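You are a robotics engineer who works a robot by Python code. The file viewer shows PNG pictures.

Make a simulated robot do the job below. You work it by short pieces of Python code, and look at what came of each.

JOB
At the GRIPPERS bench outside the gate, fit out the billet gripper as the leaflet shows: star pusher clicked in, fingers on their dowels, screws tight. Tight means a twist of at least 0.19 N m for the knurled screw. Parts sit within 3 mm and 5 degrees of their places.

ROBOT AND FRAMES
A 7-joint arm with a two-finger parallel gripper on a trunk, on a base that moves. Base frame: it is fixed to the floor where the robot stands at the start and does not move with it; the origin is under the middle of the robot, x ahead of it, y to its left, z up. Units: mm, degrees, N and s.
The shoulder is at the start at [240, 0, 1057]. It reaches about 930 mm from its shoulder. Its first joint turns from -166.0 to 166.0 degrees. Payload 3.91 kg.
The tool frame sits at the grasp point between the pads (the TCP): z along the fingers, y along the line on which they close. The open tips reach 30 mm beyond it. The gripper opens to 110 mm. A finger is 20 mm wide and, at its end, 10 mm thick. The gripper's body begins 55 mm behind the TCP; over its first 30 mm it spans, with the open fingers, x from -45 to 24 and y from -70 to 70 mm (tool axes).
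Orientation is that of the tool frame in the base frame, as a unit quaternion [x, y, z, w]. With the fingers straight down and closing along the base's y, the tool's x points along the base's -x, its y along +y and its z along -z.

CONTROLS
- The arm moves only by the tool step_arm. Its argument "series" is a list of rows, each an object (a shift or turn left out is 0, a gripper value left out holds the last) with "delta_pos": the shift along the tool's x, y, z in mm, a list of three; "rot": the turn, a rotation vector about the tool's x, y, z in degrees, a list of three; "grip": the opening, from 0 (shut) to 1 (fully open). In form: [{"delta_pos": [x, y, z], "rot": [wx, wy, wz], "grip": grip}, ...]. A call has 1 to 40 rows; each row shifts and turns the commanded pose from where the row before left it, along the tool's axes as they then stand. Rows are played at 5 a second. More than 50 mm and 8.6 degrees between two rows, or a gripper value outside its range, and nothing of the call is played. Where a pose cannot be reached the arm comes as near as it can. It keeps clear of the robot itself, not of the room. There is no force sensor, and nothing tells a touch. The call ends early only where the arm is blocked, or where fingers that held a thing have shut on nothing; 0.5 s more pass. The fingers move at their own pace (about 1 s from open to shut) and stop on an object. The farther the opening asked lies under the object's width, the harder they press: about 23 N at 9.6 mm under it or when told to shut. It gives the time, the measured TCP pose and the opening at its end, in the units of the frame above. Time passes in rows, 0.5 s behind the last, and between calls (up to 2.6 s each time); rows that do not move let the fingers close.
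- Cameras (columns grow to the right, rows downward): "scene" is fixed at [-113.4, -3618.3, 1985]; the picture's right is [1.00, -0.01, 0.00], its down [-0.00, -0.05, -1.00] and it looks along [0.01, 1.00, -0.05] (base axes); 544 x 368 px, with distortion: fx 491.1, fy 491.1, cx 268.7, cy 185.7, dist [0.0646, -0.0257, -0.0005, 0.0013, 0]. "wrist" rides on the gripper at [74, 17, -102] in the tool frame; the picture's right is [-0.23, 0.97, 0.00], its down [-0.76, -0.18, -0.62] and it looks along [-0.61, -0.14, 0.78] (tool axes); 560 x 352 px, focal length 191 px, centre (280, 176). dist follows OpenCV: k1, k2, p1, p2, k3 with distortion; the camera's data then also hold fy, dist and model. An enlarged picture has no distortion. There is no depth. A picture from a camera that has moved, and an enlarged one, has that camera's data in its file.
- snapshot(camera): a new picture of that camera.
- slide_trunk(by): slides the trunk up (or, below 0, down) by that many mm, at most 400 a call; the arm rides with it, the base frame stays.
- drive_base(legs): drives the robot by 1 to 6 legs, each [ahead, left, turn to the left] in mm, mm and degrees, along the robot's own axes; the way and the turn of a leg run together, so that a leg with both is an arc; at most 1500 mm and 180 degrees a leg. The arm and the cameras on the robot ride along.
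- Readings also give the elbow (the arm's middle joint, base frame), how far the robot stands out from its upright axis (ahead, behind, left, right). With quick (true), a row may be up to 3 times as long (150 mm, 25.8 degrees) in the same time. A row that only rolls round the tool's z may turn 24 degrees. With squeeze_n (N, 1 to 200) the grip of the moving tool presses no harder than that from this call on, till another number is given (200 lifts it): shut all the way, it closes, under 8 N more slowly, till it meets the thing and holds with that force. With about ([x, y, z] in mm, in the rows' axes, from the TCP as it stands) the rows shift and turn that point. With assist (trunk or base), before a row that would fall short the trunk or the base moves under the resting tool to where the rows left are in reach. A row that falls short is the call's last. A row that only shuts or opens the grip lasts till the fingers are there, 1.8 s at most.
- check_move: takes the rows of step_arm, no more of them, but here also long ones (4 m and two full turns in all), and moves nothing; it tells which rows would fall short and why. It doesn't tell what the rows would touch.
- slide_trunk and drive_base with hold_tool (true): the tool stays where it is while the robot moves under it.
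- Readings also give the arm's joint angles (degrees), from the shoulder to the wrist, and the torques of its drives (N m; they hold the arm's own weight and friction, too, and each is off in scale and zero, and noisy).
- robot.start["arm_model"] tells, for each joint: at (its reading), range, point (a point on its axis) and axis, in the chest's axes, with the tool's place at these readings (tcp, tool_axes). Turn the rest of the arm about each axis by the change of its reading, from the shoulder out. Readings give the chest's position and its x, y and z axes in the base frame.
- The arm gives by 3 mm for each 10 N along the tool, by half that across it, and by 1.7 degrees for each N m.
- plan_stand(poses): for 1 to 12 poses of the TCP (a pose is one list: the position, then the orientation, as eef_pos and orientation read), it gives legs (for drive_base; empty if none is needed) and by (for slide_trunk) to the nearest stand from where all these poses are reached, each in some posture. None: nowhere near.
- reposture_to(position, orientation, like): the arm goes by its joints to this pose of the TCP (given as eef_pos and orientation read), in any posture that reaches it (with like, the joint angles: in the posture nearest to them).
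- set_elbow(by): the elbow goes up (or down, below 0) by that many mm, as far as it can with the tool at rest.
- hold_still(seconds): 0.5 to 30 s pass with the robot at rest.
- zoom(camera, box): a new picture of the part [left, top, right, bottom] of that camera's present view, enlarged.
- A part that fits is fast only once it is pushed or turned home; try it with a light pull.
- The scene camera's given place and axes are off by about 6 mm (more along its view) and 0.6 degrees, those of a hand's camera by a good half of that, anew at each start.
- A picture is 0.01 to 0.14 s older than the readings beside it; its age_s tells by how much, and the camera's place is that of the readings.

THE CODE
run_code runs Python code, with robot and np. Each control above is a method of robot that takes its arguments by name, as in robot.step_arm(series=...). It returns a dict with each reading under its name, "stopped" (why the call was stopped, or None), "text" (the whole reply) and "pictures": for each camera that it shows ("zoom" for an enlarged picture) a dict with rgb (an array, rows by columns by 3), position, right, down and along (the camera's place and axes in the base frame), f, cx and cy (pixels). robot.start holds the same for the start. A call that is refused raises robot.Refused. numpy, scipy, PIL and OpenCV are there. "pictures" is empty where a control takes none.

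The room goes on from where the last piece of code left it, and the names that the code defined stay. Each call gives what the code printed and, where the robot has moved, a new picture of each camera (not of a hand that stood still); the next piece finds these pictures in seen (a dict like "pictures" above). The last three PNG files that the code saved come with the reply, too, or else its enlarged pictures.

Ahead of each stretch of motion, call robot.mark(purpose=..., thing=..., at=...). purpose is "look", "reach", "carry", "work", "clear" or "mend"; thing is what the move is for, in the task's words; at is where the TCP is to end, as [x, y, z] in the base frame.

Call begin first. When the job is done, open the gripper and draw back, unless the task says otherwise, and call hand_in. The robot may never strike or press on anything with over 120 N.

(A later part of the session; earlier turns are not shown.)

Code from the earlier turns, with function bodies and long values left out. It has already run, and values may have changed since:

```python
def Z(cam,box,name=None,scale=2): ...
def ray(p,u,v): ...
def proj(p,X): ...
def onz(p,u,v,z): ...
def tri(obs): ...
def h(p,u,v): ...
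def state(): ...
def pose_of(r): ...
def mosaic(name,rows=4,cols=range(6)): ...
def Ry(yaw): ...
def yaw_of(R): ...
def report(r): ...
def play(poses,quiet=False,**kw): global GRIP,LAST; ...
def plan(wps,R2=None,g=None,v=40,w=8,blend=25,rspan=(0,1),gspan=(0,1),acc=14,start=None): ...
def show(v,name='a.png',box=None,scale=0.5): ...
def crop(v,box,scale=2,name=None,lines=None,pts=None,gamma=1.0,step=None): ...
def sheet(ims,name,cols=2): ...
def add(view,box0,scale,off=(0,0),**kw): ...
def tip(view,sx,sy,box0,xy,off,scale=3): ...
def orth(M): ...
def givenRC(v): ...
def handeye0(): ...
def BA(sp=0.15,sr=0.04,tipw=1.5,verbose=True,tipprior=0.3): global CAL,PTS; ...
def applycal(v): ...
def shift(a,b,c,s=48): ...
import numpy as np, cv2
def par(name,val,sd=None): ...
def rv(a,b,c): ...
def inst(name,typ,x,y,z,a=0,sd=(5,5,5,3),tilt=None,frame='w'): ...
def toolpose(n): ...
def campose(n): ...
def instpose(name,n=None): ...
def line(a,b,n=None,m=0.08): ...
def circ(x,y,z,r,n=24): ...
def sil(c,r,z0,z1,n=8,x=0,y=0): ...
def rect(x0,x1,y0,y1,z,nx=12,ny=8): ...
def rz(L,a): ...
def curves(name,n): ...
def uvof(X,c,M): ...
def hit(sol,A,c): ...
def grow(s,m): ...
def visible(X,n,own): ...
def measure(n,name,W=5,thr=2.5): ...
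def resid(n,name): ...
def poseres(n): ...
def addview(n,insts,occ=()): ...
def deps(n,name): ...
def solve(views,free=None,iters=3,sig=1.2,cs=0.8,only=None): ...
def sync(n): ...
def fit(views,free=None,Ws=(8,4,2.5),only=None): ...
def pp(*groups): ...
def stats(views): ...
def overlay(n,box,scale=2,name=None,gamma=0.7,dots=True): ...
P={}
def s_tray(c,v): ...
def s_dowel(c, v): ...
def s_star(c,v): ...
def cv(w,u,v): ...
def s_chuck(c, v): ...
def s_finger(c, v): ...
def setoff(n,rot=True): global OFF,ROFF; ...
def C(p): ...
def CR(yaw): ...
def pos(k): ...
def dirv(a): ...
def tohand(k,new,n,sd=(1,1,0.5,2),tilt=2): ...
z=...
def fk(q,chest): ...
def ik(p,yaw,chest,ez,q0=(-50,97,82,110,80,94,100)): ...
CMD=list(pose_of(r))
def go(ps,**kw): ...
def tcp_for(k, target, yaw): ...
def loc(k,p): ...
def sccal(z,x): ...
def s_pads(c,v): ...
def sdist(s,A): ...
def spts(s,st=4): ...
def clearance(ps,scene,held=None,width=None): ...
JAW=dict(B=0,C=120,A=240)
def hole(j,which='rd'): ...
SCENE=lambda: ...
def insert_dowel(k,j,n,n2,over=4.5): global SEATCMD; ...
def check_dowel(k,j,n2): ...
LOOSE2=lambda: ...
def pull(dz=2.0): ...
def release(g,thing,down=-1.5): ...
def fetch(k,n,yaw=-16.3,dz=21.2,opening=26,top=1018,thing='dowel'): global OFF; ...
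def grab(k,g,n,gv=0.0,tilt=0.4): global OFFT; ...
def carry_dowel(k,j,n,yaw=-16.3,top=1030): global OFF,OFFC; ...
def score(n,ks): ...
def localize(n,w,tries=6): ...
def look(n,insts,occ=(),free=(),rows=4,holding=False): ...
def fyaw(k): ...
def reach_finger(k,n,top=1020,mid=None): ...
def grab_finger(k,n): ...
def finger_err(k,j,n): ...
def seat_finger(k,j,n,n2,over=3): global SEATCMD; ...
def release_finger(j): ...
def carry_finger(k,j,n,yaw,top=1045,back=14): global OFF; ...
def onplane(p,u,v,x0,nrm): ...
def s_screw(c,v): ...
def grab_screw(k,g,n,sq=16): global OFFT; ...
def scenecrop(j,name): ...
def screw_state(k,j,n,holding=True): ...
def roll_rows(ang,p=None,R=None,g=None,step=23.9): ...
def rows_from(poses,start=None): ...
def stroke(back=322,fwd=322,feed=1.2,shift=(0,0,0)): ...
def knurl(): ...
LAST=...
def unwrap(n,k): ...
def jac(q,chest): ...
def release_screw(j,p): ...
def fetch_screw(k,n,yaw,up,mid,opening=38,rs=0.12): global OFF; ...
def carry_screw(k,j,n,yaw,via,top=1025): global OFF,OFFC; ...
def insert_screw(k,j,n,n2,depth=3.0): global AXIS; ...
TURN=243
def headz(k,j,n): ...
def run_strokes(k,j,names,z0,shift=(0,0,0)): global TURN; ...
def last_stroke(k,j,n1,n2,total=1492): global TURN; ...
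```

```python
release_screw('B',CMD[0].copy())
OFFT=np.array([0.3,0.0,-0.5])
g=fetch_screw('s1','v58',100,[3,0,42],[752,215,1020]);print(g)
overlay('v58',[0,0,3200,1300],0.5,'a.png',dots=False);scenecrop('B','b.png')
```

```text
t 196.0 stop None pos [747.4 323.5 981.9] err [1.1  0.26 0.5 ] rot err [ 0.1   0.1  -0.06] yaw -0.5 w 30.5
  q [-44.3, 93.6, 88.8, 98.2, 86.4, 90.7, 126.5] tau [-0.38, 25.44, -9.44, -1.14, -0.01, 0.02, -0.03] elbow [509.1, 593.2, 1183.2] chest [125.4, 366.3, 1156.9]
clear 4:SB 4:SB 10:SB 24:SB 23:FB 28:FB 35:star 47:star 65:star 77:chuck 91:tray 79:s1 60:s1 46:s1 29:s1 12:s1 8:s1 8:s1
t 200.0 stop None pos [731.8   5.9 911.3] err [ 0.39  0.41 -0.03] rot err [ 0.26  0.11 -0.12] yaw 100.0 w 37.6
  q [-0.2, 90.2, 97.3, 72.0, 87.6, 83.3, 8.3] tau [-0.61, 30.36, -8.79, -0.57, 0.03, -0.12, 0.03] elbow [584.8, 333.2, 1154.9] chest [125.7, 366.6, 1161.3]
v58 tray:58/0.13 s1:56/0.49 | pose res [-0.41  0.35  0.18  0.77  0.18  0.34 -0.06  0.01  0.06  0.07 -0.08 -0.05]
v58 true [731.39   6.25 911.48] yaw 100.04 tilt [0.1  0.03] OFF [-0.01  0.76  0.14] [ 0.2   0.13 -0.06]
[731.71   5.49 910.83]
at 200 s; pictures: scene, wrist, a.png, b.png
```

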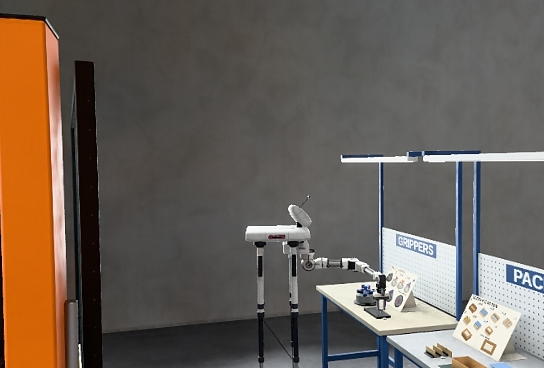

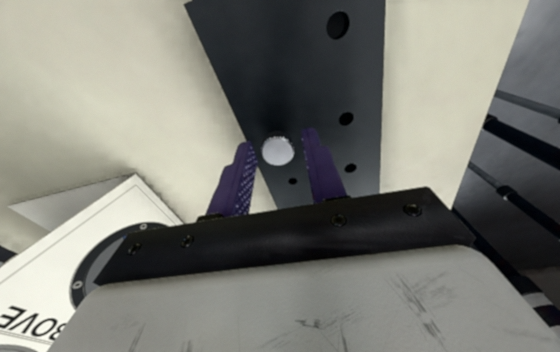

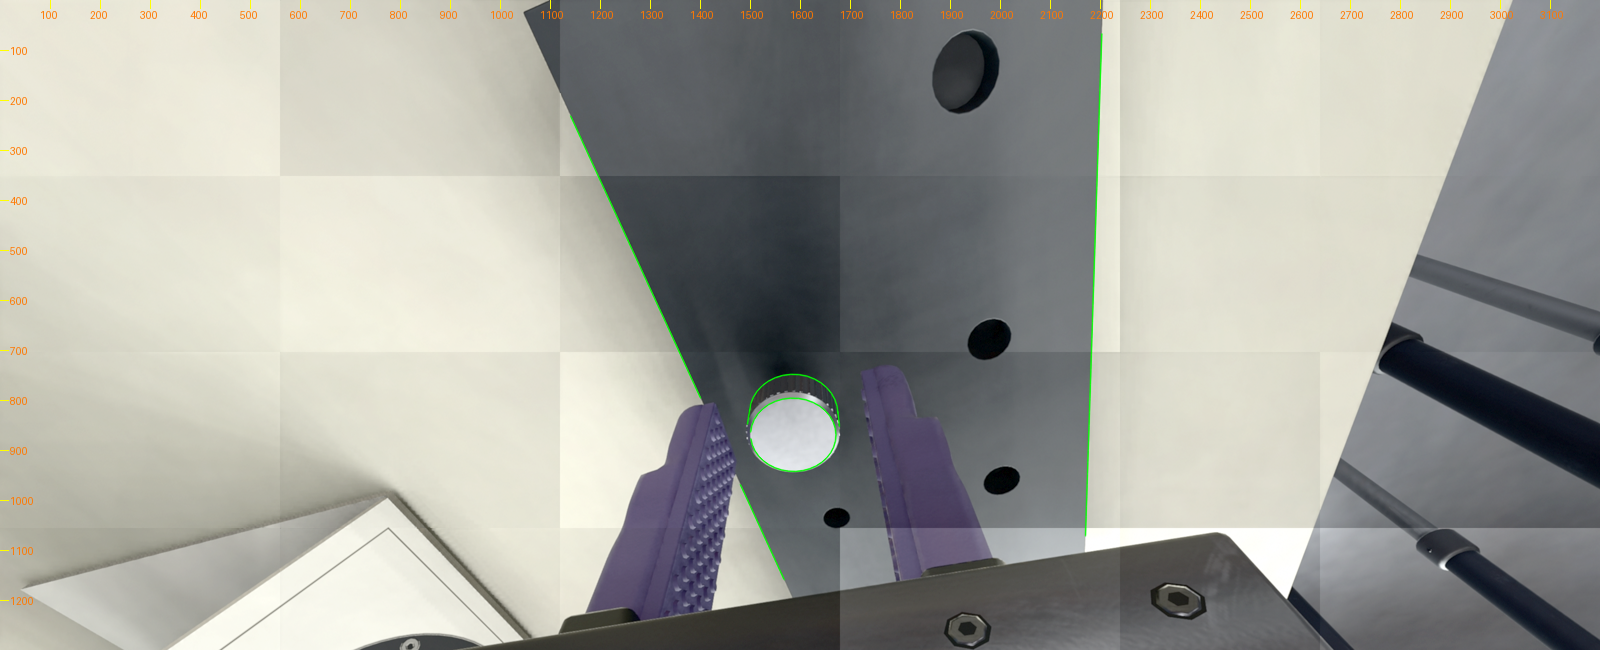

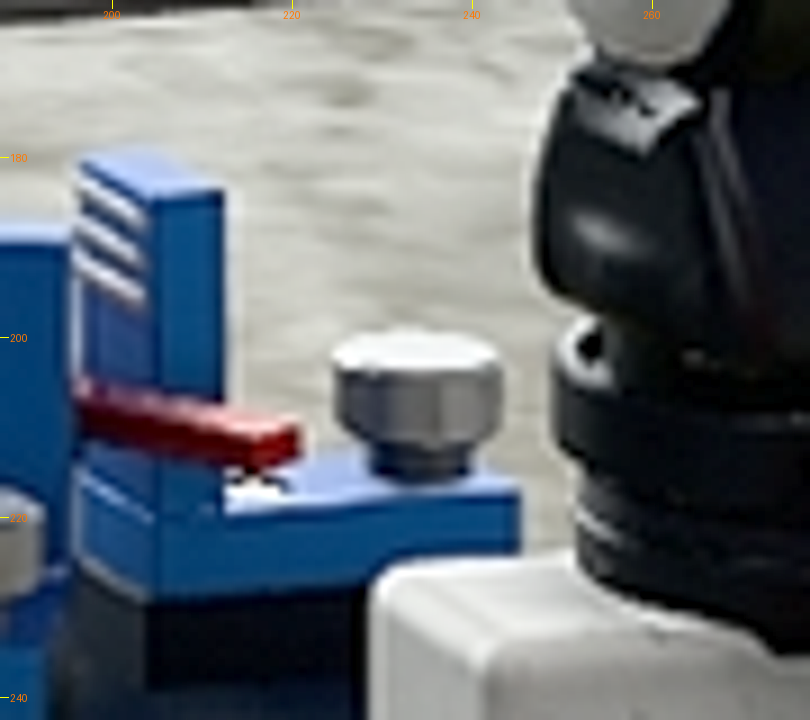

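```python
grab_screw('s1',g,'v59',sq=200);assert 21<LAST['grip_width']<25.5
OFFC=np.array([0.1,0.0,0.1]);ROFF=rv(0.15,0.08,-0.15)
carry_screw('s1H','C','v60',202,[[645,190,1030],[617,290,1042]],top=1028)
```

```text
t 201.1 stop None pos [731.7   3.6 909.6] err [-0.02 -1.13 -1.09] rot err [ 0.19  0.03 -0.12] yaw 100.0 w 22.9
  q [0.1, 90.1, 97.3, 71.6, 87.7, 83.2, 8.5] tau [-0.39, 30.88, -8.78, -1.36, 0.08, -0.03, -0.01] elbow [585.3, 330.0, 1160.6] chest [125.7, 366.6, 1161.3]
v59 tray:54/0.14 | pose res [ 0.57  0.76  0.87  0.35 -0.54  0.51  0.03  0.07  0.03 -0.04 -0.08  0.03]
v59 true [732.27   4.36 910.47] yaw 100.01 tilt [ 0.11 -0.  ] OFF [ 0.55 -0.37 -0.23] [ 0.21  0.1  -0.09]
s1H x=1.18(0.00) y=0.36(0.00) z=-18.63(0.00) rx=0.02(0.00) ry=0.11(0.00)
s1H x=0.49(0.10) y=0.04(0.05) z=-18.65(0.17) rx=-0.07(0.26) ry=-0.00(0.24)
v59 tray:54/0.14 s1H:46/0.26 | pose res [ 0.57  0.76  0.87  0.35 -0.54  0.51  0.03  0.07  0.03 -0.04 -0.08  0.03]
clear -8:tray -3:tray 12:tray 32:tray 50:tray 61:tray 70:tray 76:SA 52:SA 40:SA 24:SA 23:SA 23:star 21:star 14:FC 10:FC 11:FC 5:FC
t 205.1 stop None pos [ 636.8  356.5 1005.5] err [2.52 0.09 0.43] rot err [ 0.28 -0.01 -0.14] yaw -158.0 w 22.9
  q [-60.0, 103.0, 89.5, 121.6, 78.7, 83.8, -82.9] tau [0.02, 20.32, -8.56, -2.52, 0.07, -0.13, 0.02] elbow [431.3, 652.9, 1242.9] chest [125.7, 366.6, 1161.5]
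v60 chuck:78/0.22 star:85/0.31 FC:82/0.65 FA:22/1.35 FB:52/0.79 SA:34/1.10 tray:68/0.15 s1H:46/0.37 | pose res [-2.07  0.83 -0.34  1.06 -1.14 -0.14  0.05 -0.03 -0.03  0.02 -0.01  0.11]
v60 true [ 634.73  357.33 1005.16] yaw -158.02 tilt [ 0.18 -0.12] OFF [0.45 0.92 0.09] [ 0.33 -0.04 -0.17]
s1H x=0.52(0.10) y=0.08(0.05) z=-18.61(0.17) rx=-0.10(0.26) ry=0.12(0.23)
FC x=-21.40(0.07) y=37.09(0.04) z=11.87(0.16) a=120.83(0.12)
tip-hole [ 0.51  1.13 16.53] finger hole - jaw hole [-0.87  0.39 11.87]
at 205 s; pictures: scene, wrist, a.png, b.png
```

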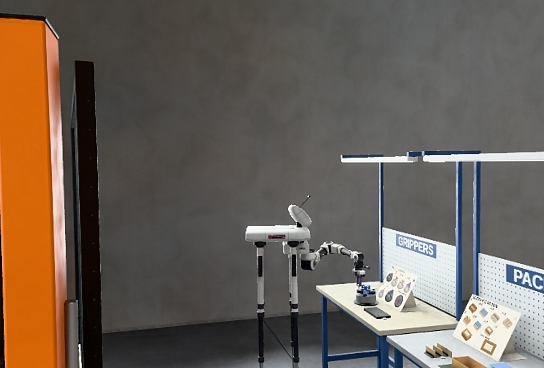

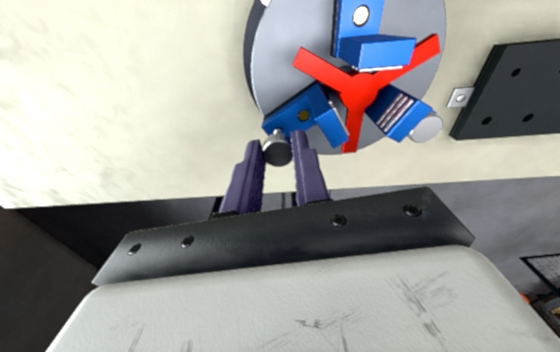

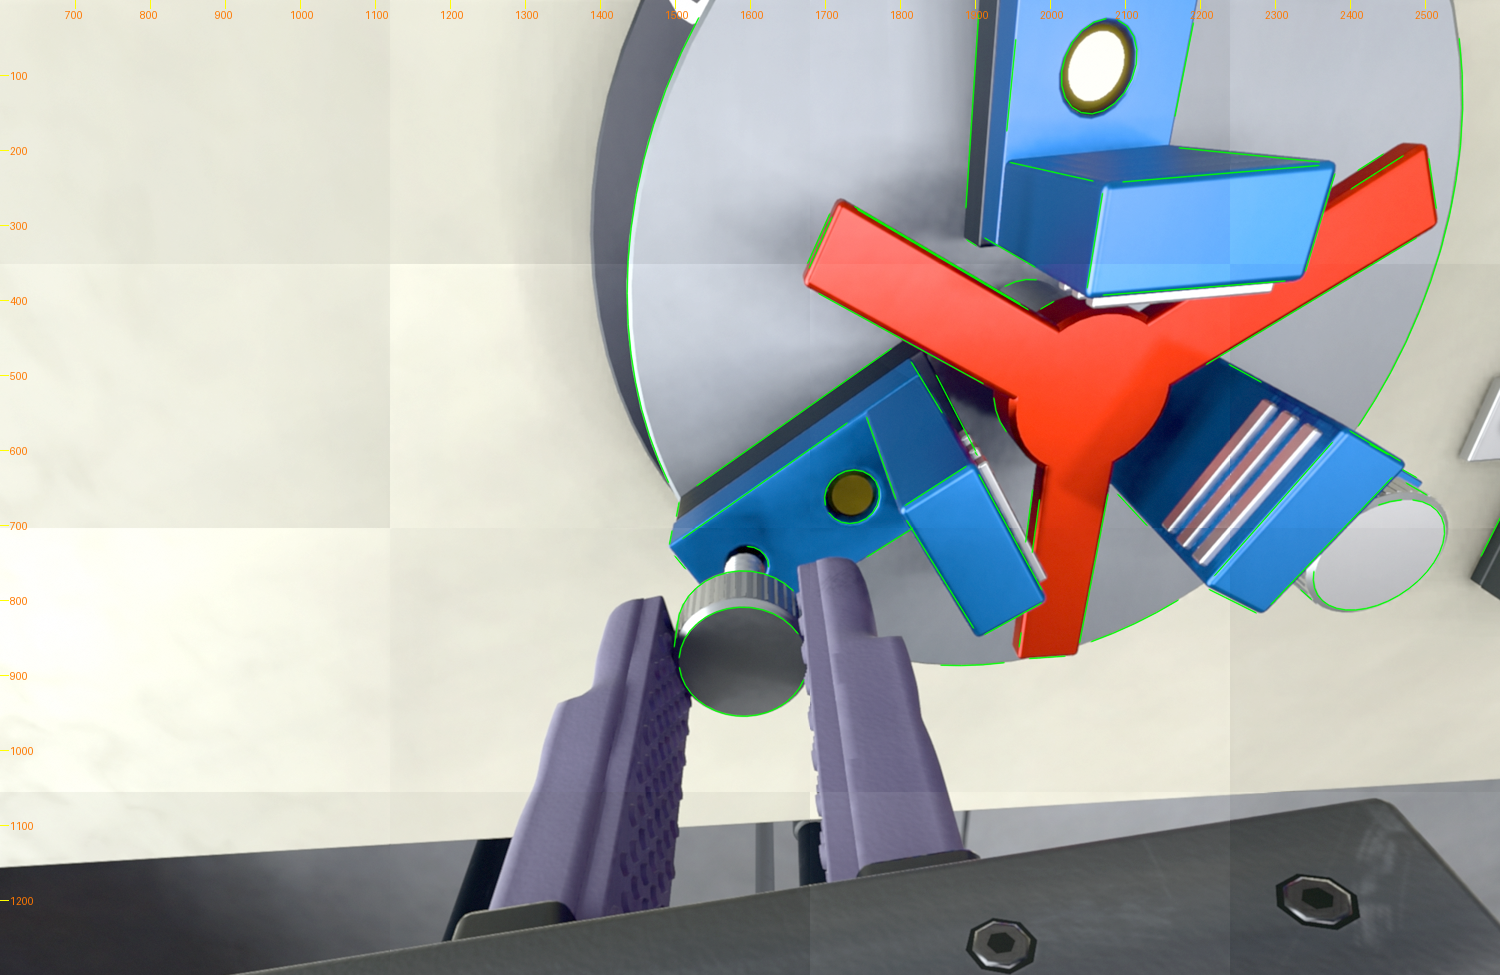

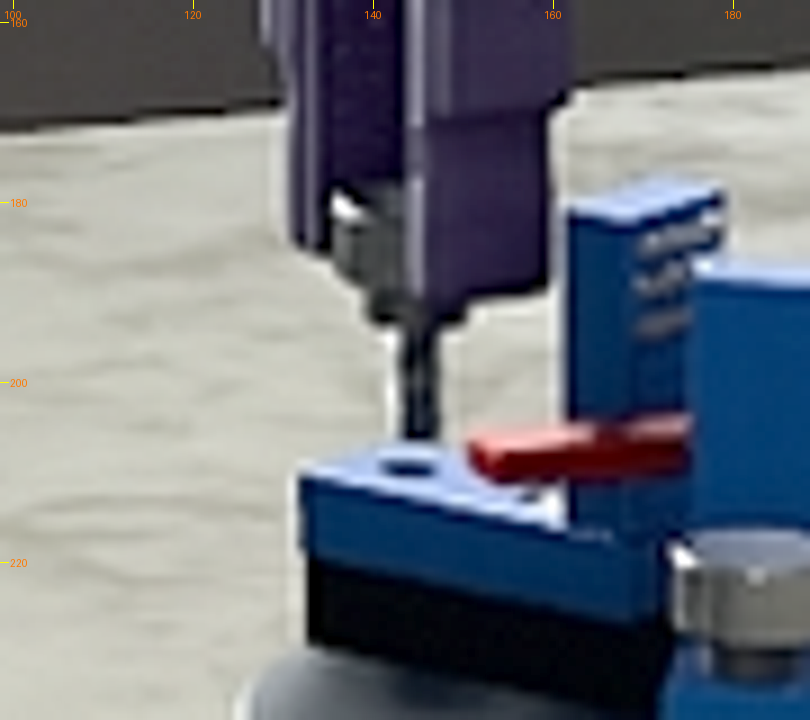

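```python
insert_screw('s1H','C','v60','v61')
z=headz('s1H','C','v61');assert 34<z<35.5,z
robot.mark(purpose='work',thing='knurled screw',at=(hole('C','rs')+[0,0,48]).round(1).tolist())
r=go(roll_rows(244));TURN=244
screw_state('s1H','C','v62');overlay('v62',[1200,400,2000,1100],1.2,'a.png',dots=False);scenecrop('C','b.png')
```

```text
t 206.8 stop None pos [635.6 354.3 988.7] err [ 1.83 -0.98  3.16] rot err [ 0.31 -0.12 -0.25] yaw -158.1 w 22.9
  q [-59.3, 102.0, 91.6, 121.9, 80.8, 82.4, -83.7] tau [-0.03, 18.65, -6.67, -1.67, 0.06, -0.18, 0.0] elbow [435.6, 650.2, 1238.1] chest [125.2, 366.7, 1161.7]
v61 chuck:71/0.28 star:84/0.49 FC:30/0.45 FA:29/1.77 FB:54/1.38 SA:26/1.23 tray:62/0.21 s1Hv61:49/0.42 | pose res [-1.04 -0.04 -0.22  1.6   0.39 -0.81 -0.01 -0.09  0.03  0.07  0.02  0.  ]
v61 true [634.56 354.26 988.48] yaw -158.07 tilt [ 0.15 -0.29] OFF [ 0.79 -1.02  2.94] [ 0.3  -0.21 -0.22]
s1Hv61 x=0.32(0.16) y=0.10(0.07) z=-18.28(0.31) rx=-0.13(0.26) ry=0.13(0.23)
FC x=-21.62(0.10) y=37.17(0.07) z=11.89(0.17) a=121.04(0.14)
head top - jaw hole [ 0.45 -2.1  36.18] if no slip [ 0.26 -2.15 35.85]
Traceback (most recent call last):
  File "code72", line 2, in <module>
    z=headz('s1H','C','v61');assert 34<z<35.5,z
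                                    ^^^^^^^^^
AssertionError: 36.18220437414152
at 207 s; pictures: scene, wrist, a.png, b.png
```

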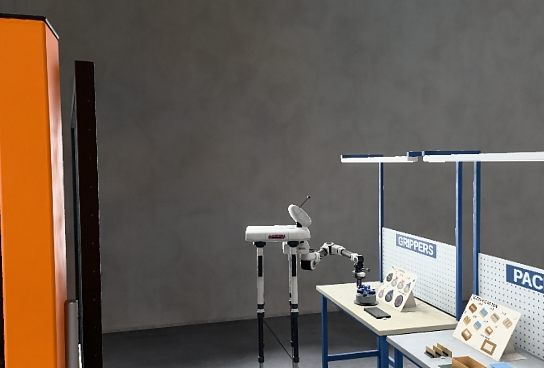

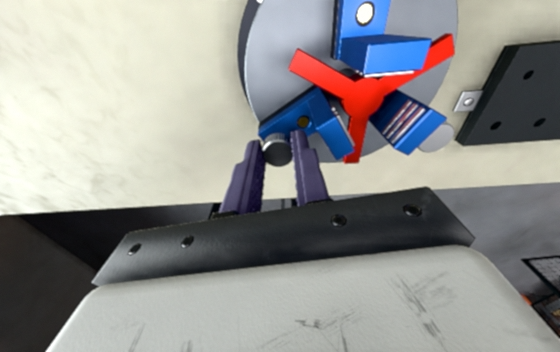

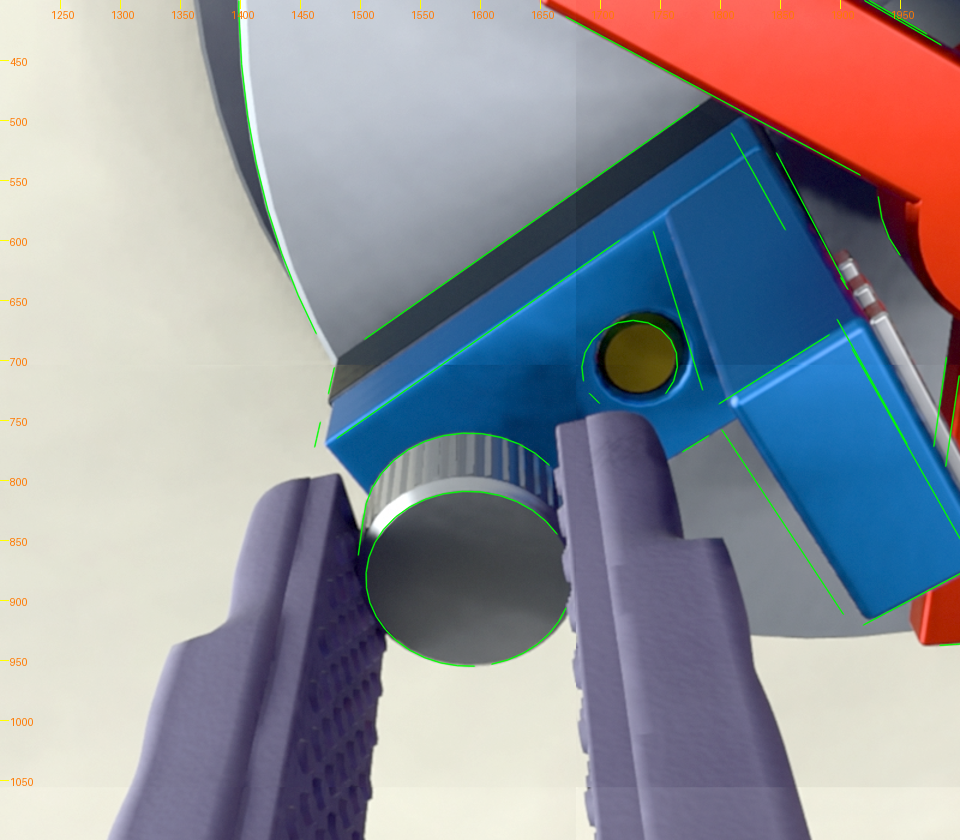

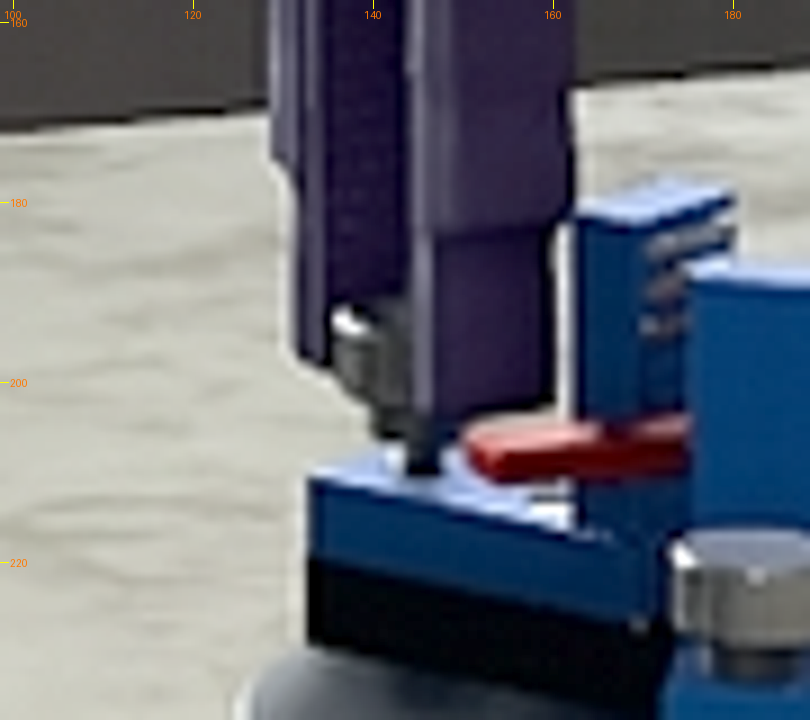

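```python
def refit_f(j,n):
    for k,val in zip('xy',41.9*dirv(JAW[j])): P['F%s.%s'%(j,k)]=val
    P['F%s.a'%j]=JAW[j];fit([n],free=['F'+j],only=['F'+j],Ws=(16,10,5,2));fit([n],free=[n,'F'+j],Ws=(3,2));pp('F'+j);stats([n])
refit_f('C','v61');o,R=instpose('s1H','v61');e=o+R@[0,0,-36]-hole('C','rs');print(e)
robot.mark(purpose='mend',thing='knurled screw',at=(hole('C','rs')+[0,0,53.5]).round(1).tolist())
old=AXIS.copy();AXIS=AXIS-0.75*e*[1,1,0];Rs=CMD[1]
r=go([(old+[0,0,0.0],Rs,None),(AXIS+[0,0,0.2],Rs,None),(AXIS+[0,0,-1],Rs,None),(AXIS+[0,0,-3],Rs,None)])
screw_state('s1H','C','v62');refit_f('C','v62');overlay('v62',[1200,400,2000,1100],1.2,'a.png',dots=False);scenecrop('C','b.png')
```

```text
FC x=-20.96(0.07) y=36.02(0.04) z=11.66(0.15) a=120.36(0.11)
v61 chuck:67/0.25 star:81/0.45 FC:69/0.42 FA:30/1.79 FB:54/1.38 SA:26/1.28 tray:62/0.22 s1Hv61:49/0.41 | pose res [-1.04 -0.03 -0.19  1.6   0.38 -0.77 -0.   -0.09  0.03  0.07  0.01 -0.  ]
[ 0.49 -1.96 -0.12]
t 207.8 stop None pos [633.8 356.7 989.3] err [ 0.4  -0.05  3.76] rot err [ 0.28 -0.01 -0.25] yaw -158.1 w 22.6
  q [-59.6, 102.0, 91.6, 121.9, 80.7, 82.4, -83.4] tau [0.65, 17.61, -6.12, -2.77, 0.67, -0.39, 0.04] elbow [434.1, 650.4, 1235.5] chest [125.2, 366.5, 1161.7]
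v62 chuck:65/0.24 star:80/0.28 FC:68/0.33 FA:15/1.63 FB:41/1.05 SA:23/1.38 tray:60/0.18 s1Hv62:48/0.33 | pose res [ 0.07 -0.44 -1.03  0.54  0.19 -0.47  0.01 -0.01  0.03 -0.04  0.01 -0.08]
v62 true [633.87 356.26 988.27] yaw -158.07 tilt [ 0.15 -0.1 ] OFF [ 0.47 -0.49  2.72] [ 0.3  -0.02 -0.22]
s1Hv62 x=-0.02(0.17) y=0.14(0.08) z=-18.94(0.32) rx=-0.05(0.26) ry=-0.02(0.24)
FC x=-20.95(0.07) y=36.07(0.04) z=11.70(0.15) a=120.56(0.11)
head top - jaw hole [ 0.04 -0.01 35.3 ] if no slip [-0.49 -0.15 35.64]
FC x=-20.95(0.07) y=36.07(0.04) z=11.70(0.15) a=120.56(0.11)
v62 chuck:65/0.25 star:78/0.26 FC:68/0.34 FA:16/1.63 FB:41/1.02 SA:23/1.37 tray:60/0.17 s1Hv62:48/0.33 | pose res [ 0.08 -0.44 -1.03  0.55  0.19 -0.46  0.01 -0.01  0.03 -0.04  0.01 -0.08]
at 208 s; pictures: scene, wrist, a.png, b.png
```

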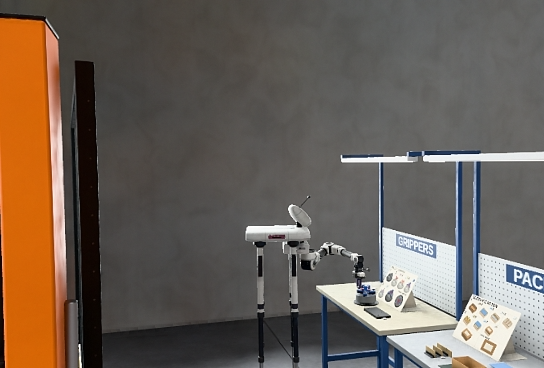

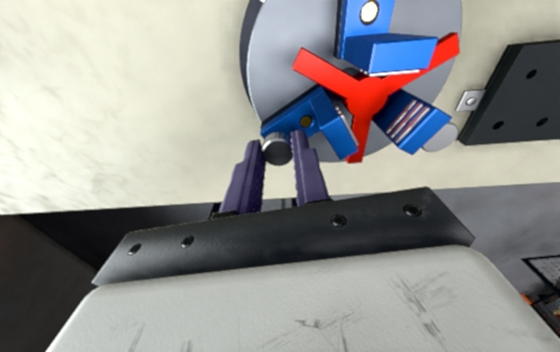

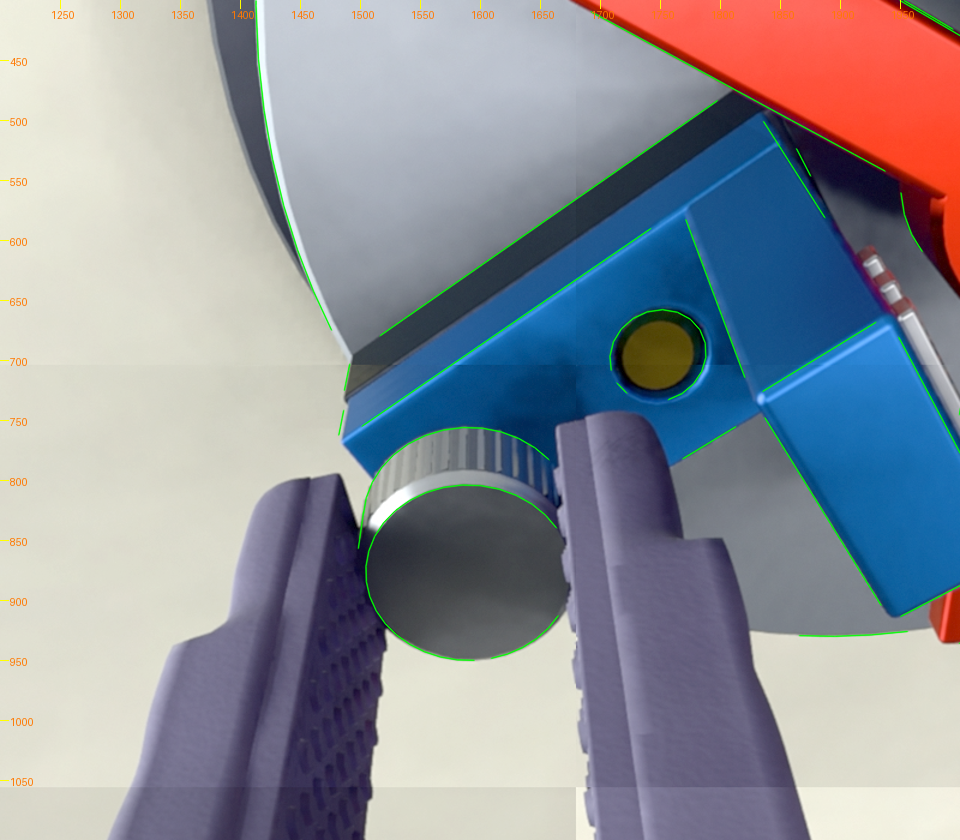

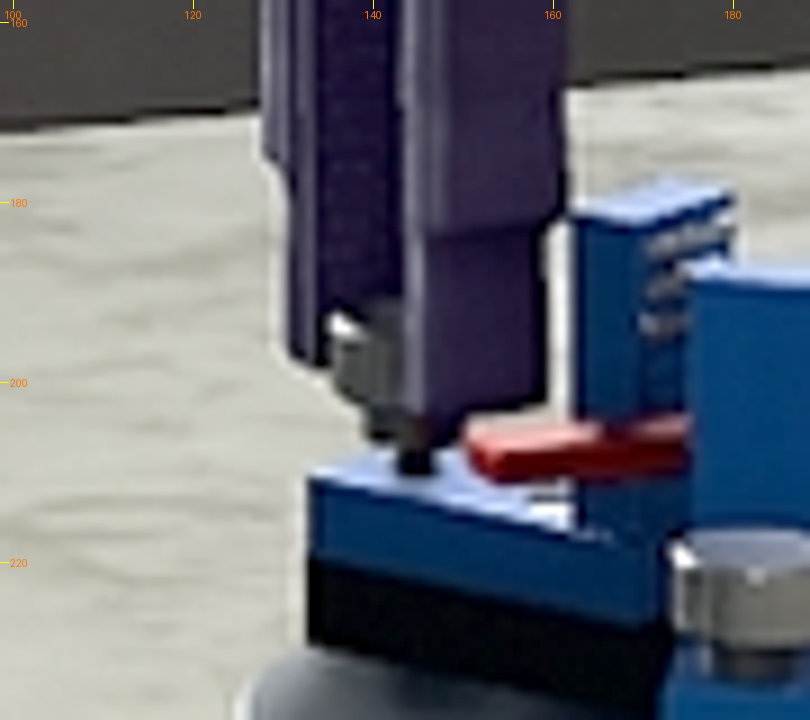

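```python
robot.mark(purpose='work',thing='knurled screw',at=(hole('C','rs')+[0,0,48]).round(1).tolist())
r=go(roll_rows(245));TURN=245
screw_state('s1H','C','v63');overlay('v63',[1200,400,2000,1100],1.2,'a.png',dots=False);scenecrop('C','b.png');print(CMD[0],hole('C','rs'))
```

```text
t 210.6 stop None pos [634.5 356.6 986.9] err [ 1.1  -0.15  1.36] rot err [-0.06  0.16  0.18] yaw -42.7 w 22.6
  q [-59.7, 92.5, 86.2, 122.0, 85.7, 91.7, 160.3] tau [-0.62, 20.83, -7.81, -2.65, 0.86, 0.13, 0.01] elbow [436.6, 662.4, 1179.0] chest [125.8, 366.8, 1160.2]
v63 chuck:96/0.30 star:13/0.20 FC:38/0.51 FA:1/2.02 tray:2/0.19 s1Hv63:48/0.18 | pose res [-0.73 -0.24  0.54  0.7   0.56  0.67  0.03 -0.04  0.02 -0.03  0.01  0.  ]
v63 true [633.77 356.36 987.44] yaw -42.64 tilt [-0.19  0.05] OFF [ 0.37 -0.39  1.9 ] [-0.04  0.13  0.21]
s1Hv63 x=0.10(0.15) y=0.06(0.06) z=-19.29(0.26) rx=0.03(0.26) ry=0.13(0.24)
FC x=-20.78(0.07) y=35.91(0.12) z=11.79(0.18) a=120.27(0.12)
head top - jaw hole [-0.07  0.08 34.13] if no slip [ 0.25 -0.19 34.81]
[633.4  356.75 985.54] [633.94 356.19 934.02]
at 211 s; pictures: scene, wrist, a.png, b.png
```

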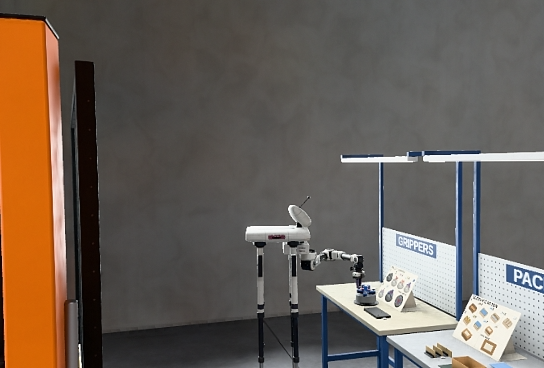

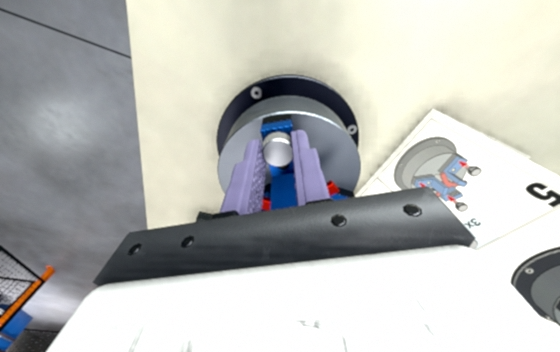

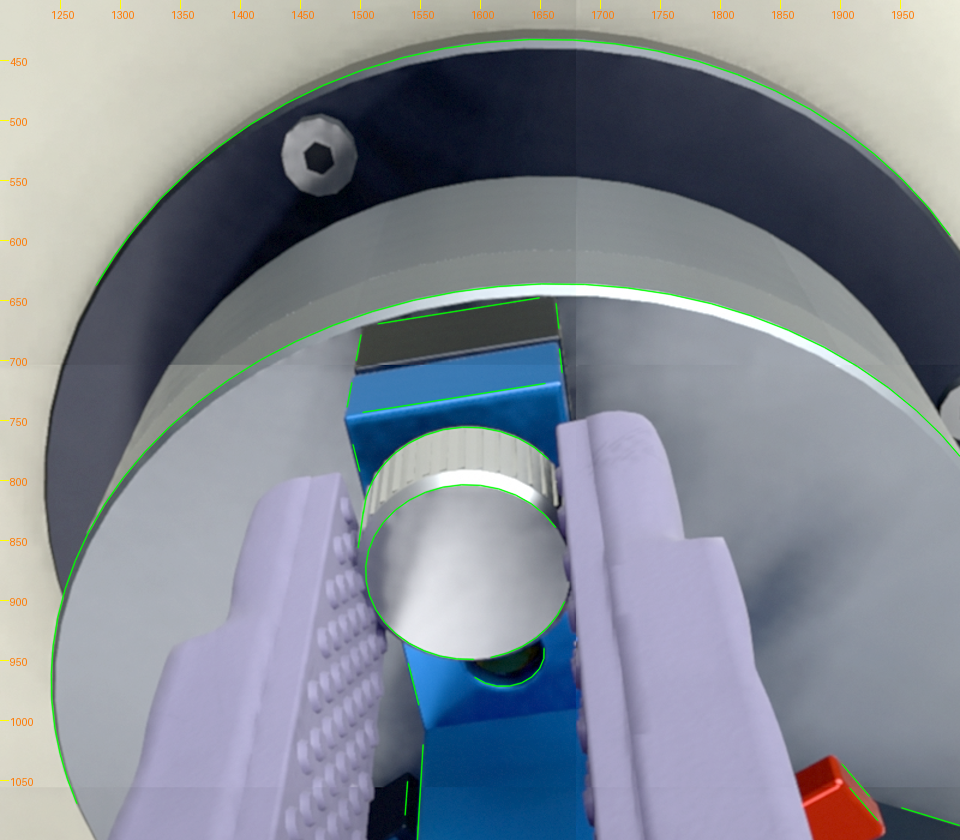

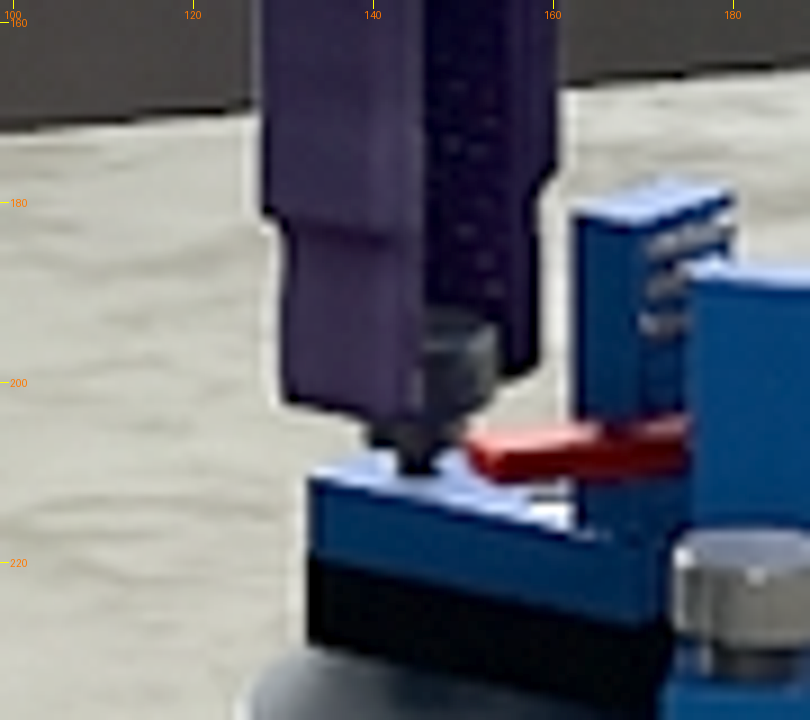

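```python
run_strokes('s1H','C',['v64','v65','v66'],34.13,shift=(0.2,-0.2,0.7))
```

```text
t 219.0 stop None pos [633.7 356.3 985.3] err [ 0.1  -0.25  0.16] rot err [-0.02  0.27 -0.48] yaw -43.3 w 22.9
  q [-59.6, 92.3, 86.5, 122.0, 86.0, 91.7, 160.9] tau [-1.05, 22.42, -10.65, -3.25, 1.4, -0.22, 0.06] elbow [437.8, 662.0, 1177.3] chest [126.0, 366.8, 1160.7]
v64 chuck:94/0.22 star:12/0.18 FC:38/0.42 FA:1/1.92 tray:2/0.63 s1Hv64:50/0.22 | pose res [ 0.07 -0.08  0.32  0.55  0.41 -0.53  0.1  -0.01  0.03 -0.07 -0.   -0.02]
v64 true [633.77 356.22 985.62] yaw -43.29 tilt [-0.07  0.18] OFF [ 0.17 -0.33  0.48] [ 0.08  0.26 -0.44]
s1Hv64 x=0.02(0.14) y=0.03(0.06) z=-18.57(0.26) rx=-0.00(0.26) ry=0.07(0.24)
FC x=-20.87(0.07) y=35.87(0.12) z=11.77(0.18) a=120.34(0.12)
head top - jaw hole [-0.19  0.01 33.03] if no slip [ 0.21 -0.3  32.99]
t 227.3 stop None pos [633.9 356.  984.8] err [ 0.3  -0.55  0.76] rot err [ 0.19  0.19 -0.22] yaw -43.1 w 22.9
  q [-59.5, 92.7, 86.9, 122.0, 85.9, 91.3, 160.5] tau [0.07, 20.73, -9.14, -2.57, 0.6, -0.23, 0.02] elbow [438.7, 658.8, 1181.3] chest [124.7, 366.4, 1161.1]
v65 chuck:92/0.26 star:12/0.08 FC:38/0.41 FA:1/1.64 tray:2/0.18 s1Hv65:49/0.27 | pose res [ 0.14 -0.    0.27 -0.1   0.12  0.61 -0.01  0.03  0.   -0.03 -0.03  0.02]
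v65 true [634.04 356.   985.07] yaw -43.07 tilt [0.04 0.13] OFF [ 0.44 -0.56  1.03] [ 0.18  0.21 -0.22]
s1Hv65 x=-0.33(0.14) y=0.05(0.06) z=-19.14(0.27) rx=-0.04(0.26) ry=0.15(0.24)
FC x=-20.84(0.07) y=35.91(0.12) z=11.77(0.18) a=120.21(0.12)
head top - jaw hole [-0.15  0.07 31.91] if no slip [ 0.5  -0.49 32.44]
t 235.6 stop None pos [634.6 355.5 984.1] err [ 1.   -1.05  1.16] rot err [ 0.04  0.12 -0.22] yaw -43.1 w 22.9
  q [-59.6, 92.2, 86.8, 122.1, 86.3, 91.4, 160.5] tau [-0.11, 20.71, -9.56, -1.69, 0.63, -0.33, 0.02] elbow [436.4, 660.8, 1174.9] chest [124.7, 366.5, 1161.2]
v66 chuck:98/0.26 star:14/0.08 FC:41/0.43 FA:2/1.66 tray:2/0.01 s1Hv66:48/0.18 | pose res [-0.8   0.76 -0.1  -0.18  1.3  -0.26  0.01  0.03  0.02  0.02 -0.01 -0.  ]
v66 true [633.8  356.26 984.  ] yaw -43.05 tilt [-0.1   0.07] OFF [ 0.2  -0.29  1.05] [ 0.05  0.15 -0.2 ]
s1Hv66 x=0.06(0.14) y=0.07(0.06) z=-19.16(0.26) rx=-0.01(0.26) ry=0.15(0.24)
FC x=-20.78(0.07) y=35.85(0.12) z=11.78(0.17) a=120.26(0.12)
head top - jaw hole [-0.07  0.04 30.82] if no slip [ 0.28 -0.27 31.37]
turned 1211
at 236 s; pictures: scene, wrist, a.png, b.png
```

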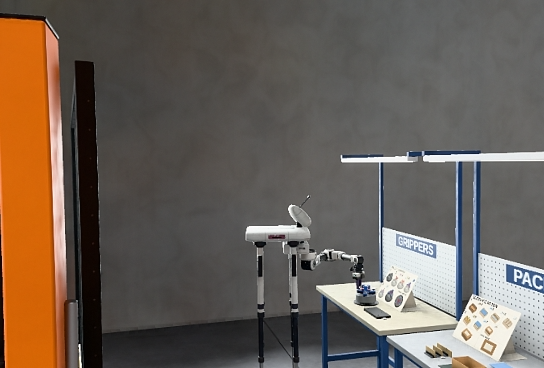

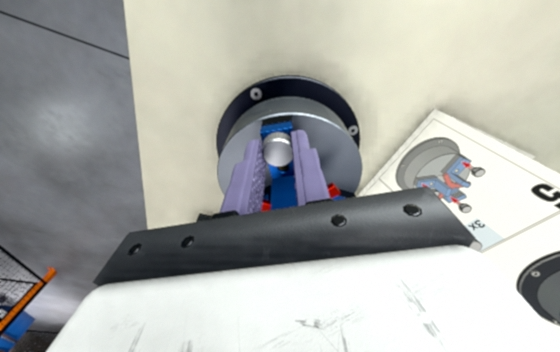

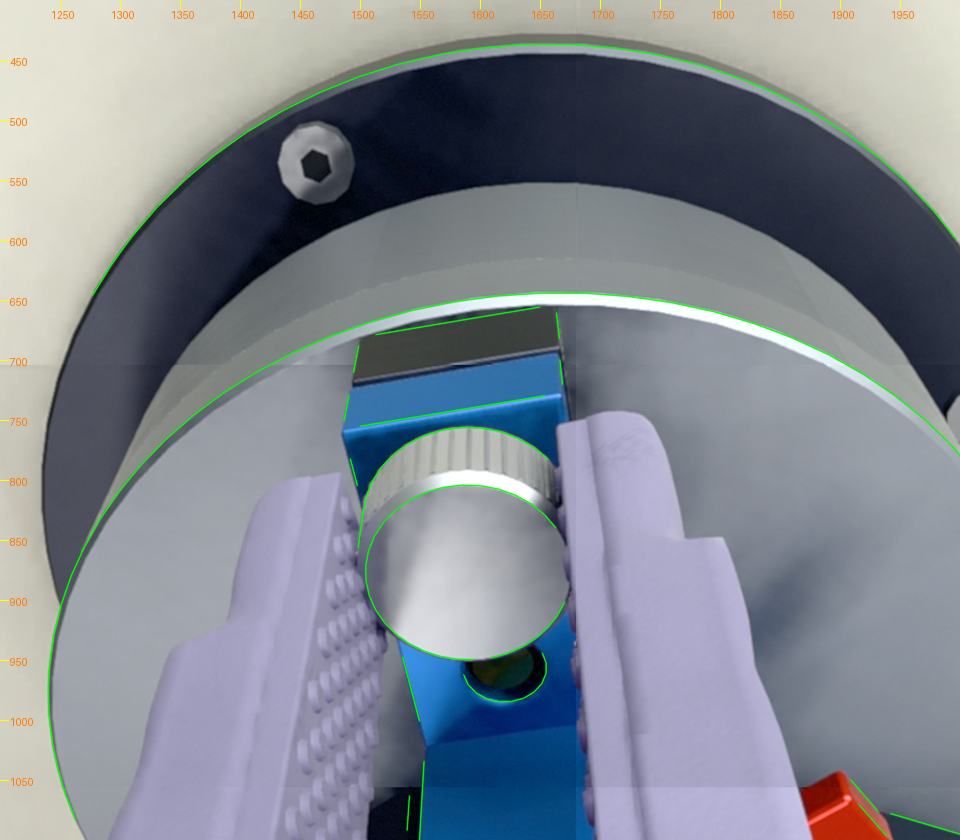

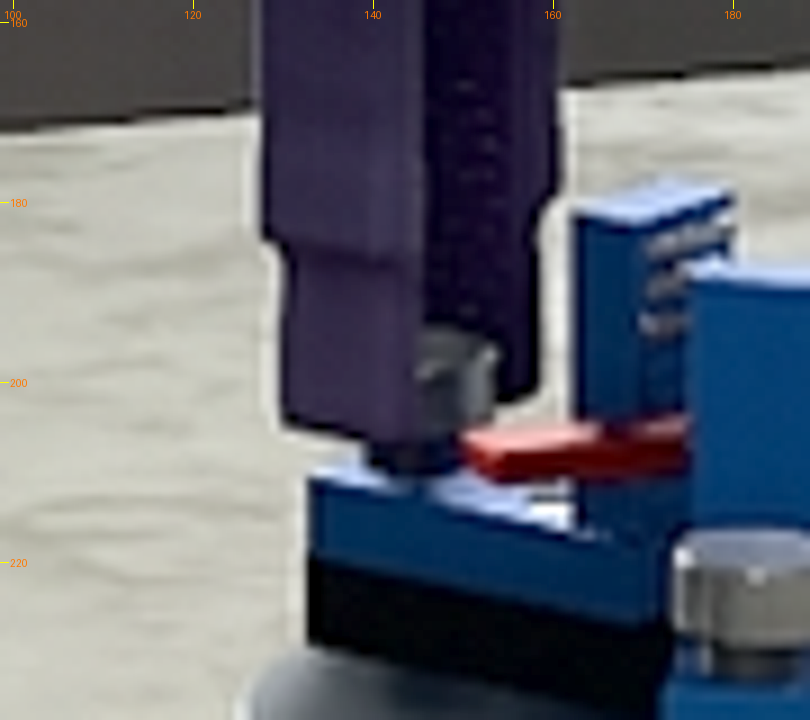

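```python
last_stroke('s1H','C','v67','v68',total=1495)
```

```text
t 244.3 stop None pos [636.  357.2 982.1] err [2.4  0.65 0.06] rot err [ 0.03 -0.14  0.49] yaw -4.4 w 22.7
  q [-59.6, 93.2, 87.7, 122.1, 86.1, 90.1, 122.0] tau [0.04, 19.59, -7.52, -0.8, 0.13, 0.24, 0.23] elbow [436.0, 662.0, 1184.7] chest [125.0, 367.9, 1161.8]
v67 chuck:98/0.46 star:38/0.41 FC:26/0.19 FA:46/0.40 SA:61/0.88 tray:116/0.10 s1Hv67:16/0.38 | pose res [-0.88 -1.02  0.54  0.85 -0.91  0.74 -0.03  0.04  0.04 -0.09 -0.02  0.09]
v67 true [635.12 356.18 982.64] yaw -4.32 tilt [-0.15 -0.18] OFF [ 1.52 -0.37  0.6 ] [-0.   -0.1   0.53]
s1Hv67 x=0.13(0.23) y=-0.01(0.10) z=-19.39(0.40) rx=0.00(0.29) ry=0.00(0.30)
FC x=-20.84(0.10) y=35.88(0.08) z=11.84(0.19) a=120.73(0.12)
head top - jaw hole [ 1.38 -0.09 29.23] if no slip [ 1.77 -0.03 30.01]
t 245.2 stop None pos [635.9 357.1 982.1] err [2.3  0.55 0.06] rot err [ 0.03 -0.02  0.4 ] yaw -8.9 w 22.7
  q [-59.6, 93.2, 87.6, 122.1, 86.1, 90.2, 126.5] tau [-0.08, 20.11, -8.37, -1.13, 0.03, 0.11, 0.25] elbow [436.6, 660.4, 1182.8] chest [125.2, 367.9, 1161.7]
v68 chuck:103/0.57 star:33/0.52 FC:26/0.30 FA:39/0.45 SA:55/0.80 tray:89/0.15 s1Hv68:17/0.66 | pose res [-0.79 -1.02  0.42 -0.58  0.2   0.5  -0.03 -0.01  0.02  0.01  0.07  0.11]
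v68 true [635.11 356.08 982.52] yaw -8.92 tilt [-0.15 -0.12] OFF [ 1.51 -0.47  0.48] [-0.   -0.04  0.43]
s1Hv68 x=0.03(0.26) y=-0.15(0.11) z=-19.04(0.44) rx=-0.02(0.29) ry=0.01(0.30)
FC x=-20.82(0.10) y=35.88(0.09) z=11.84(0.19) a=120.70(0.12)
head top - jaw hole [ 1.21 -0.32 29.46] if no slip [ 1.74 -0.17 29.89]
v67 best N 40 phase 5.735083107074289 cam az 161.23402106045273
v68 best N 40 phase 4.689832251627948 cam az 156.4916889031899
at 245 s; pictures: scene, wrist, c.png, a.png, b.png
```

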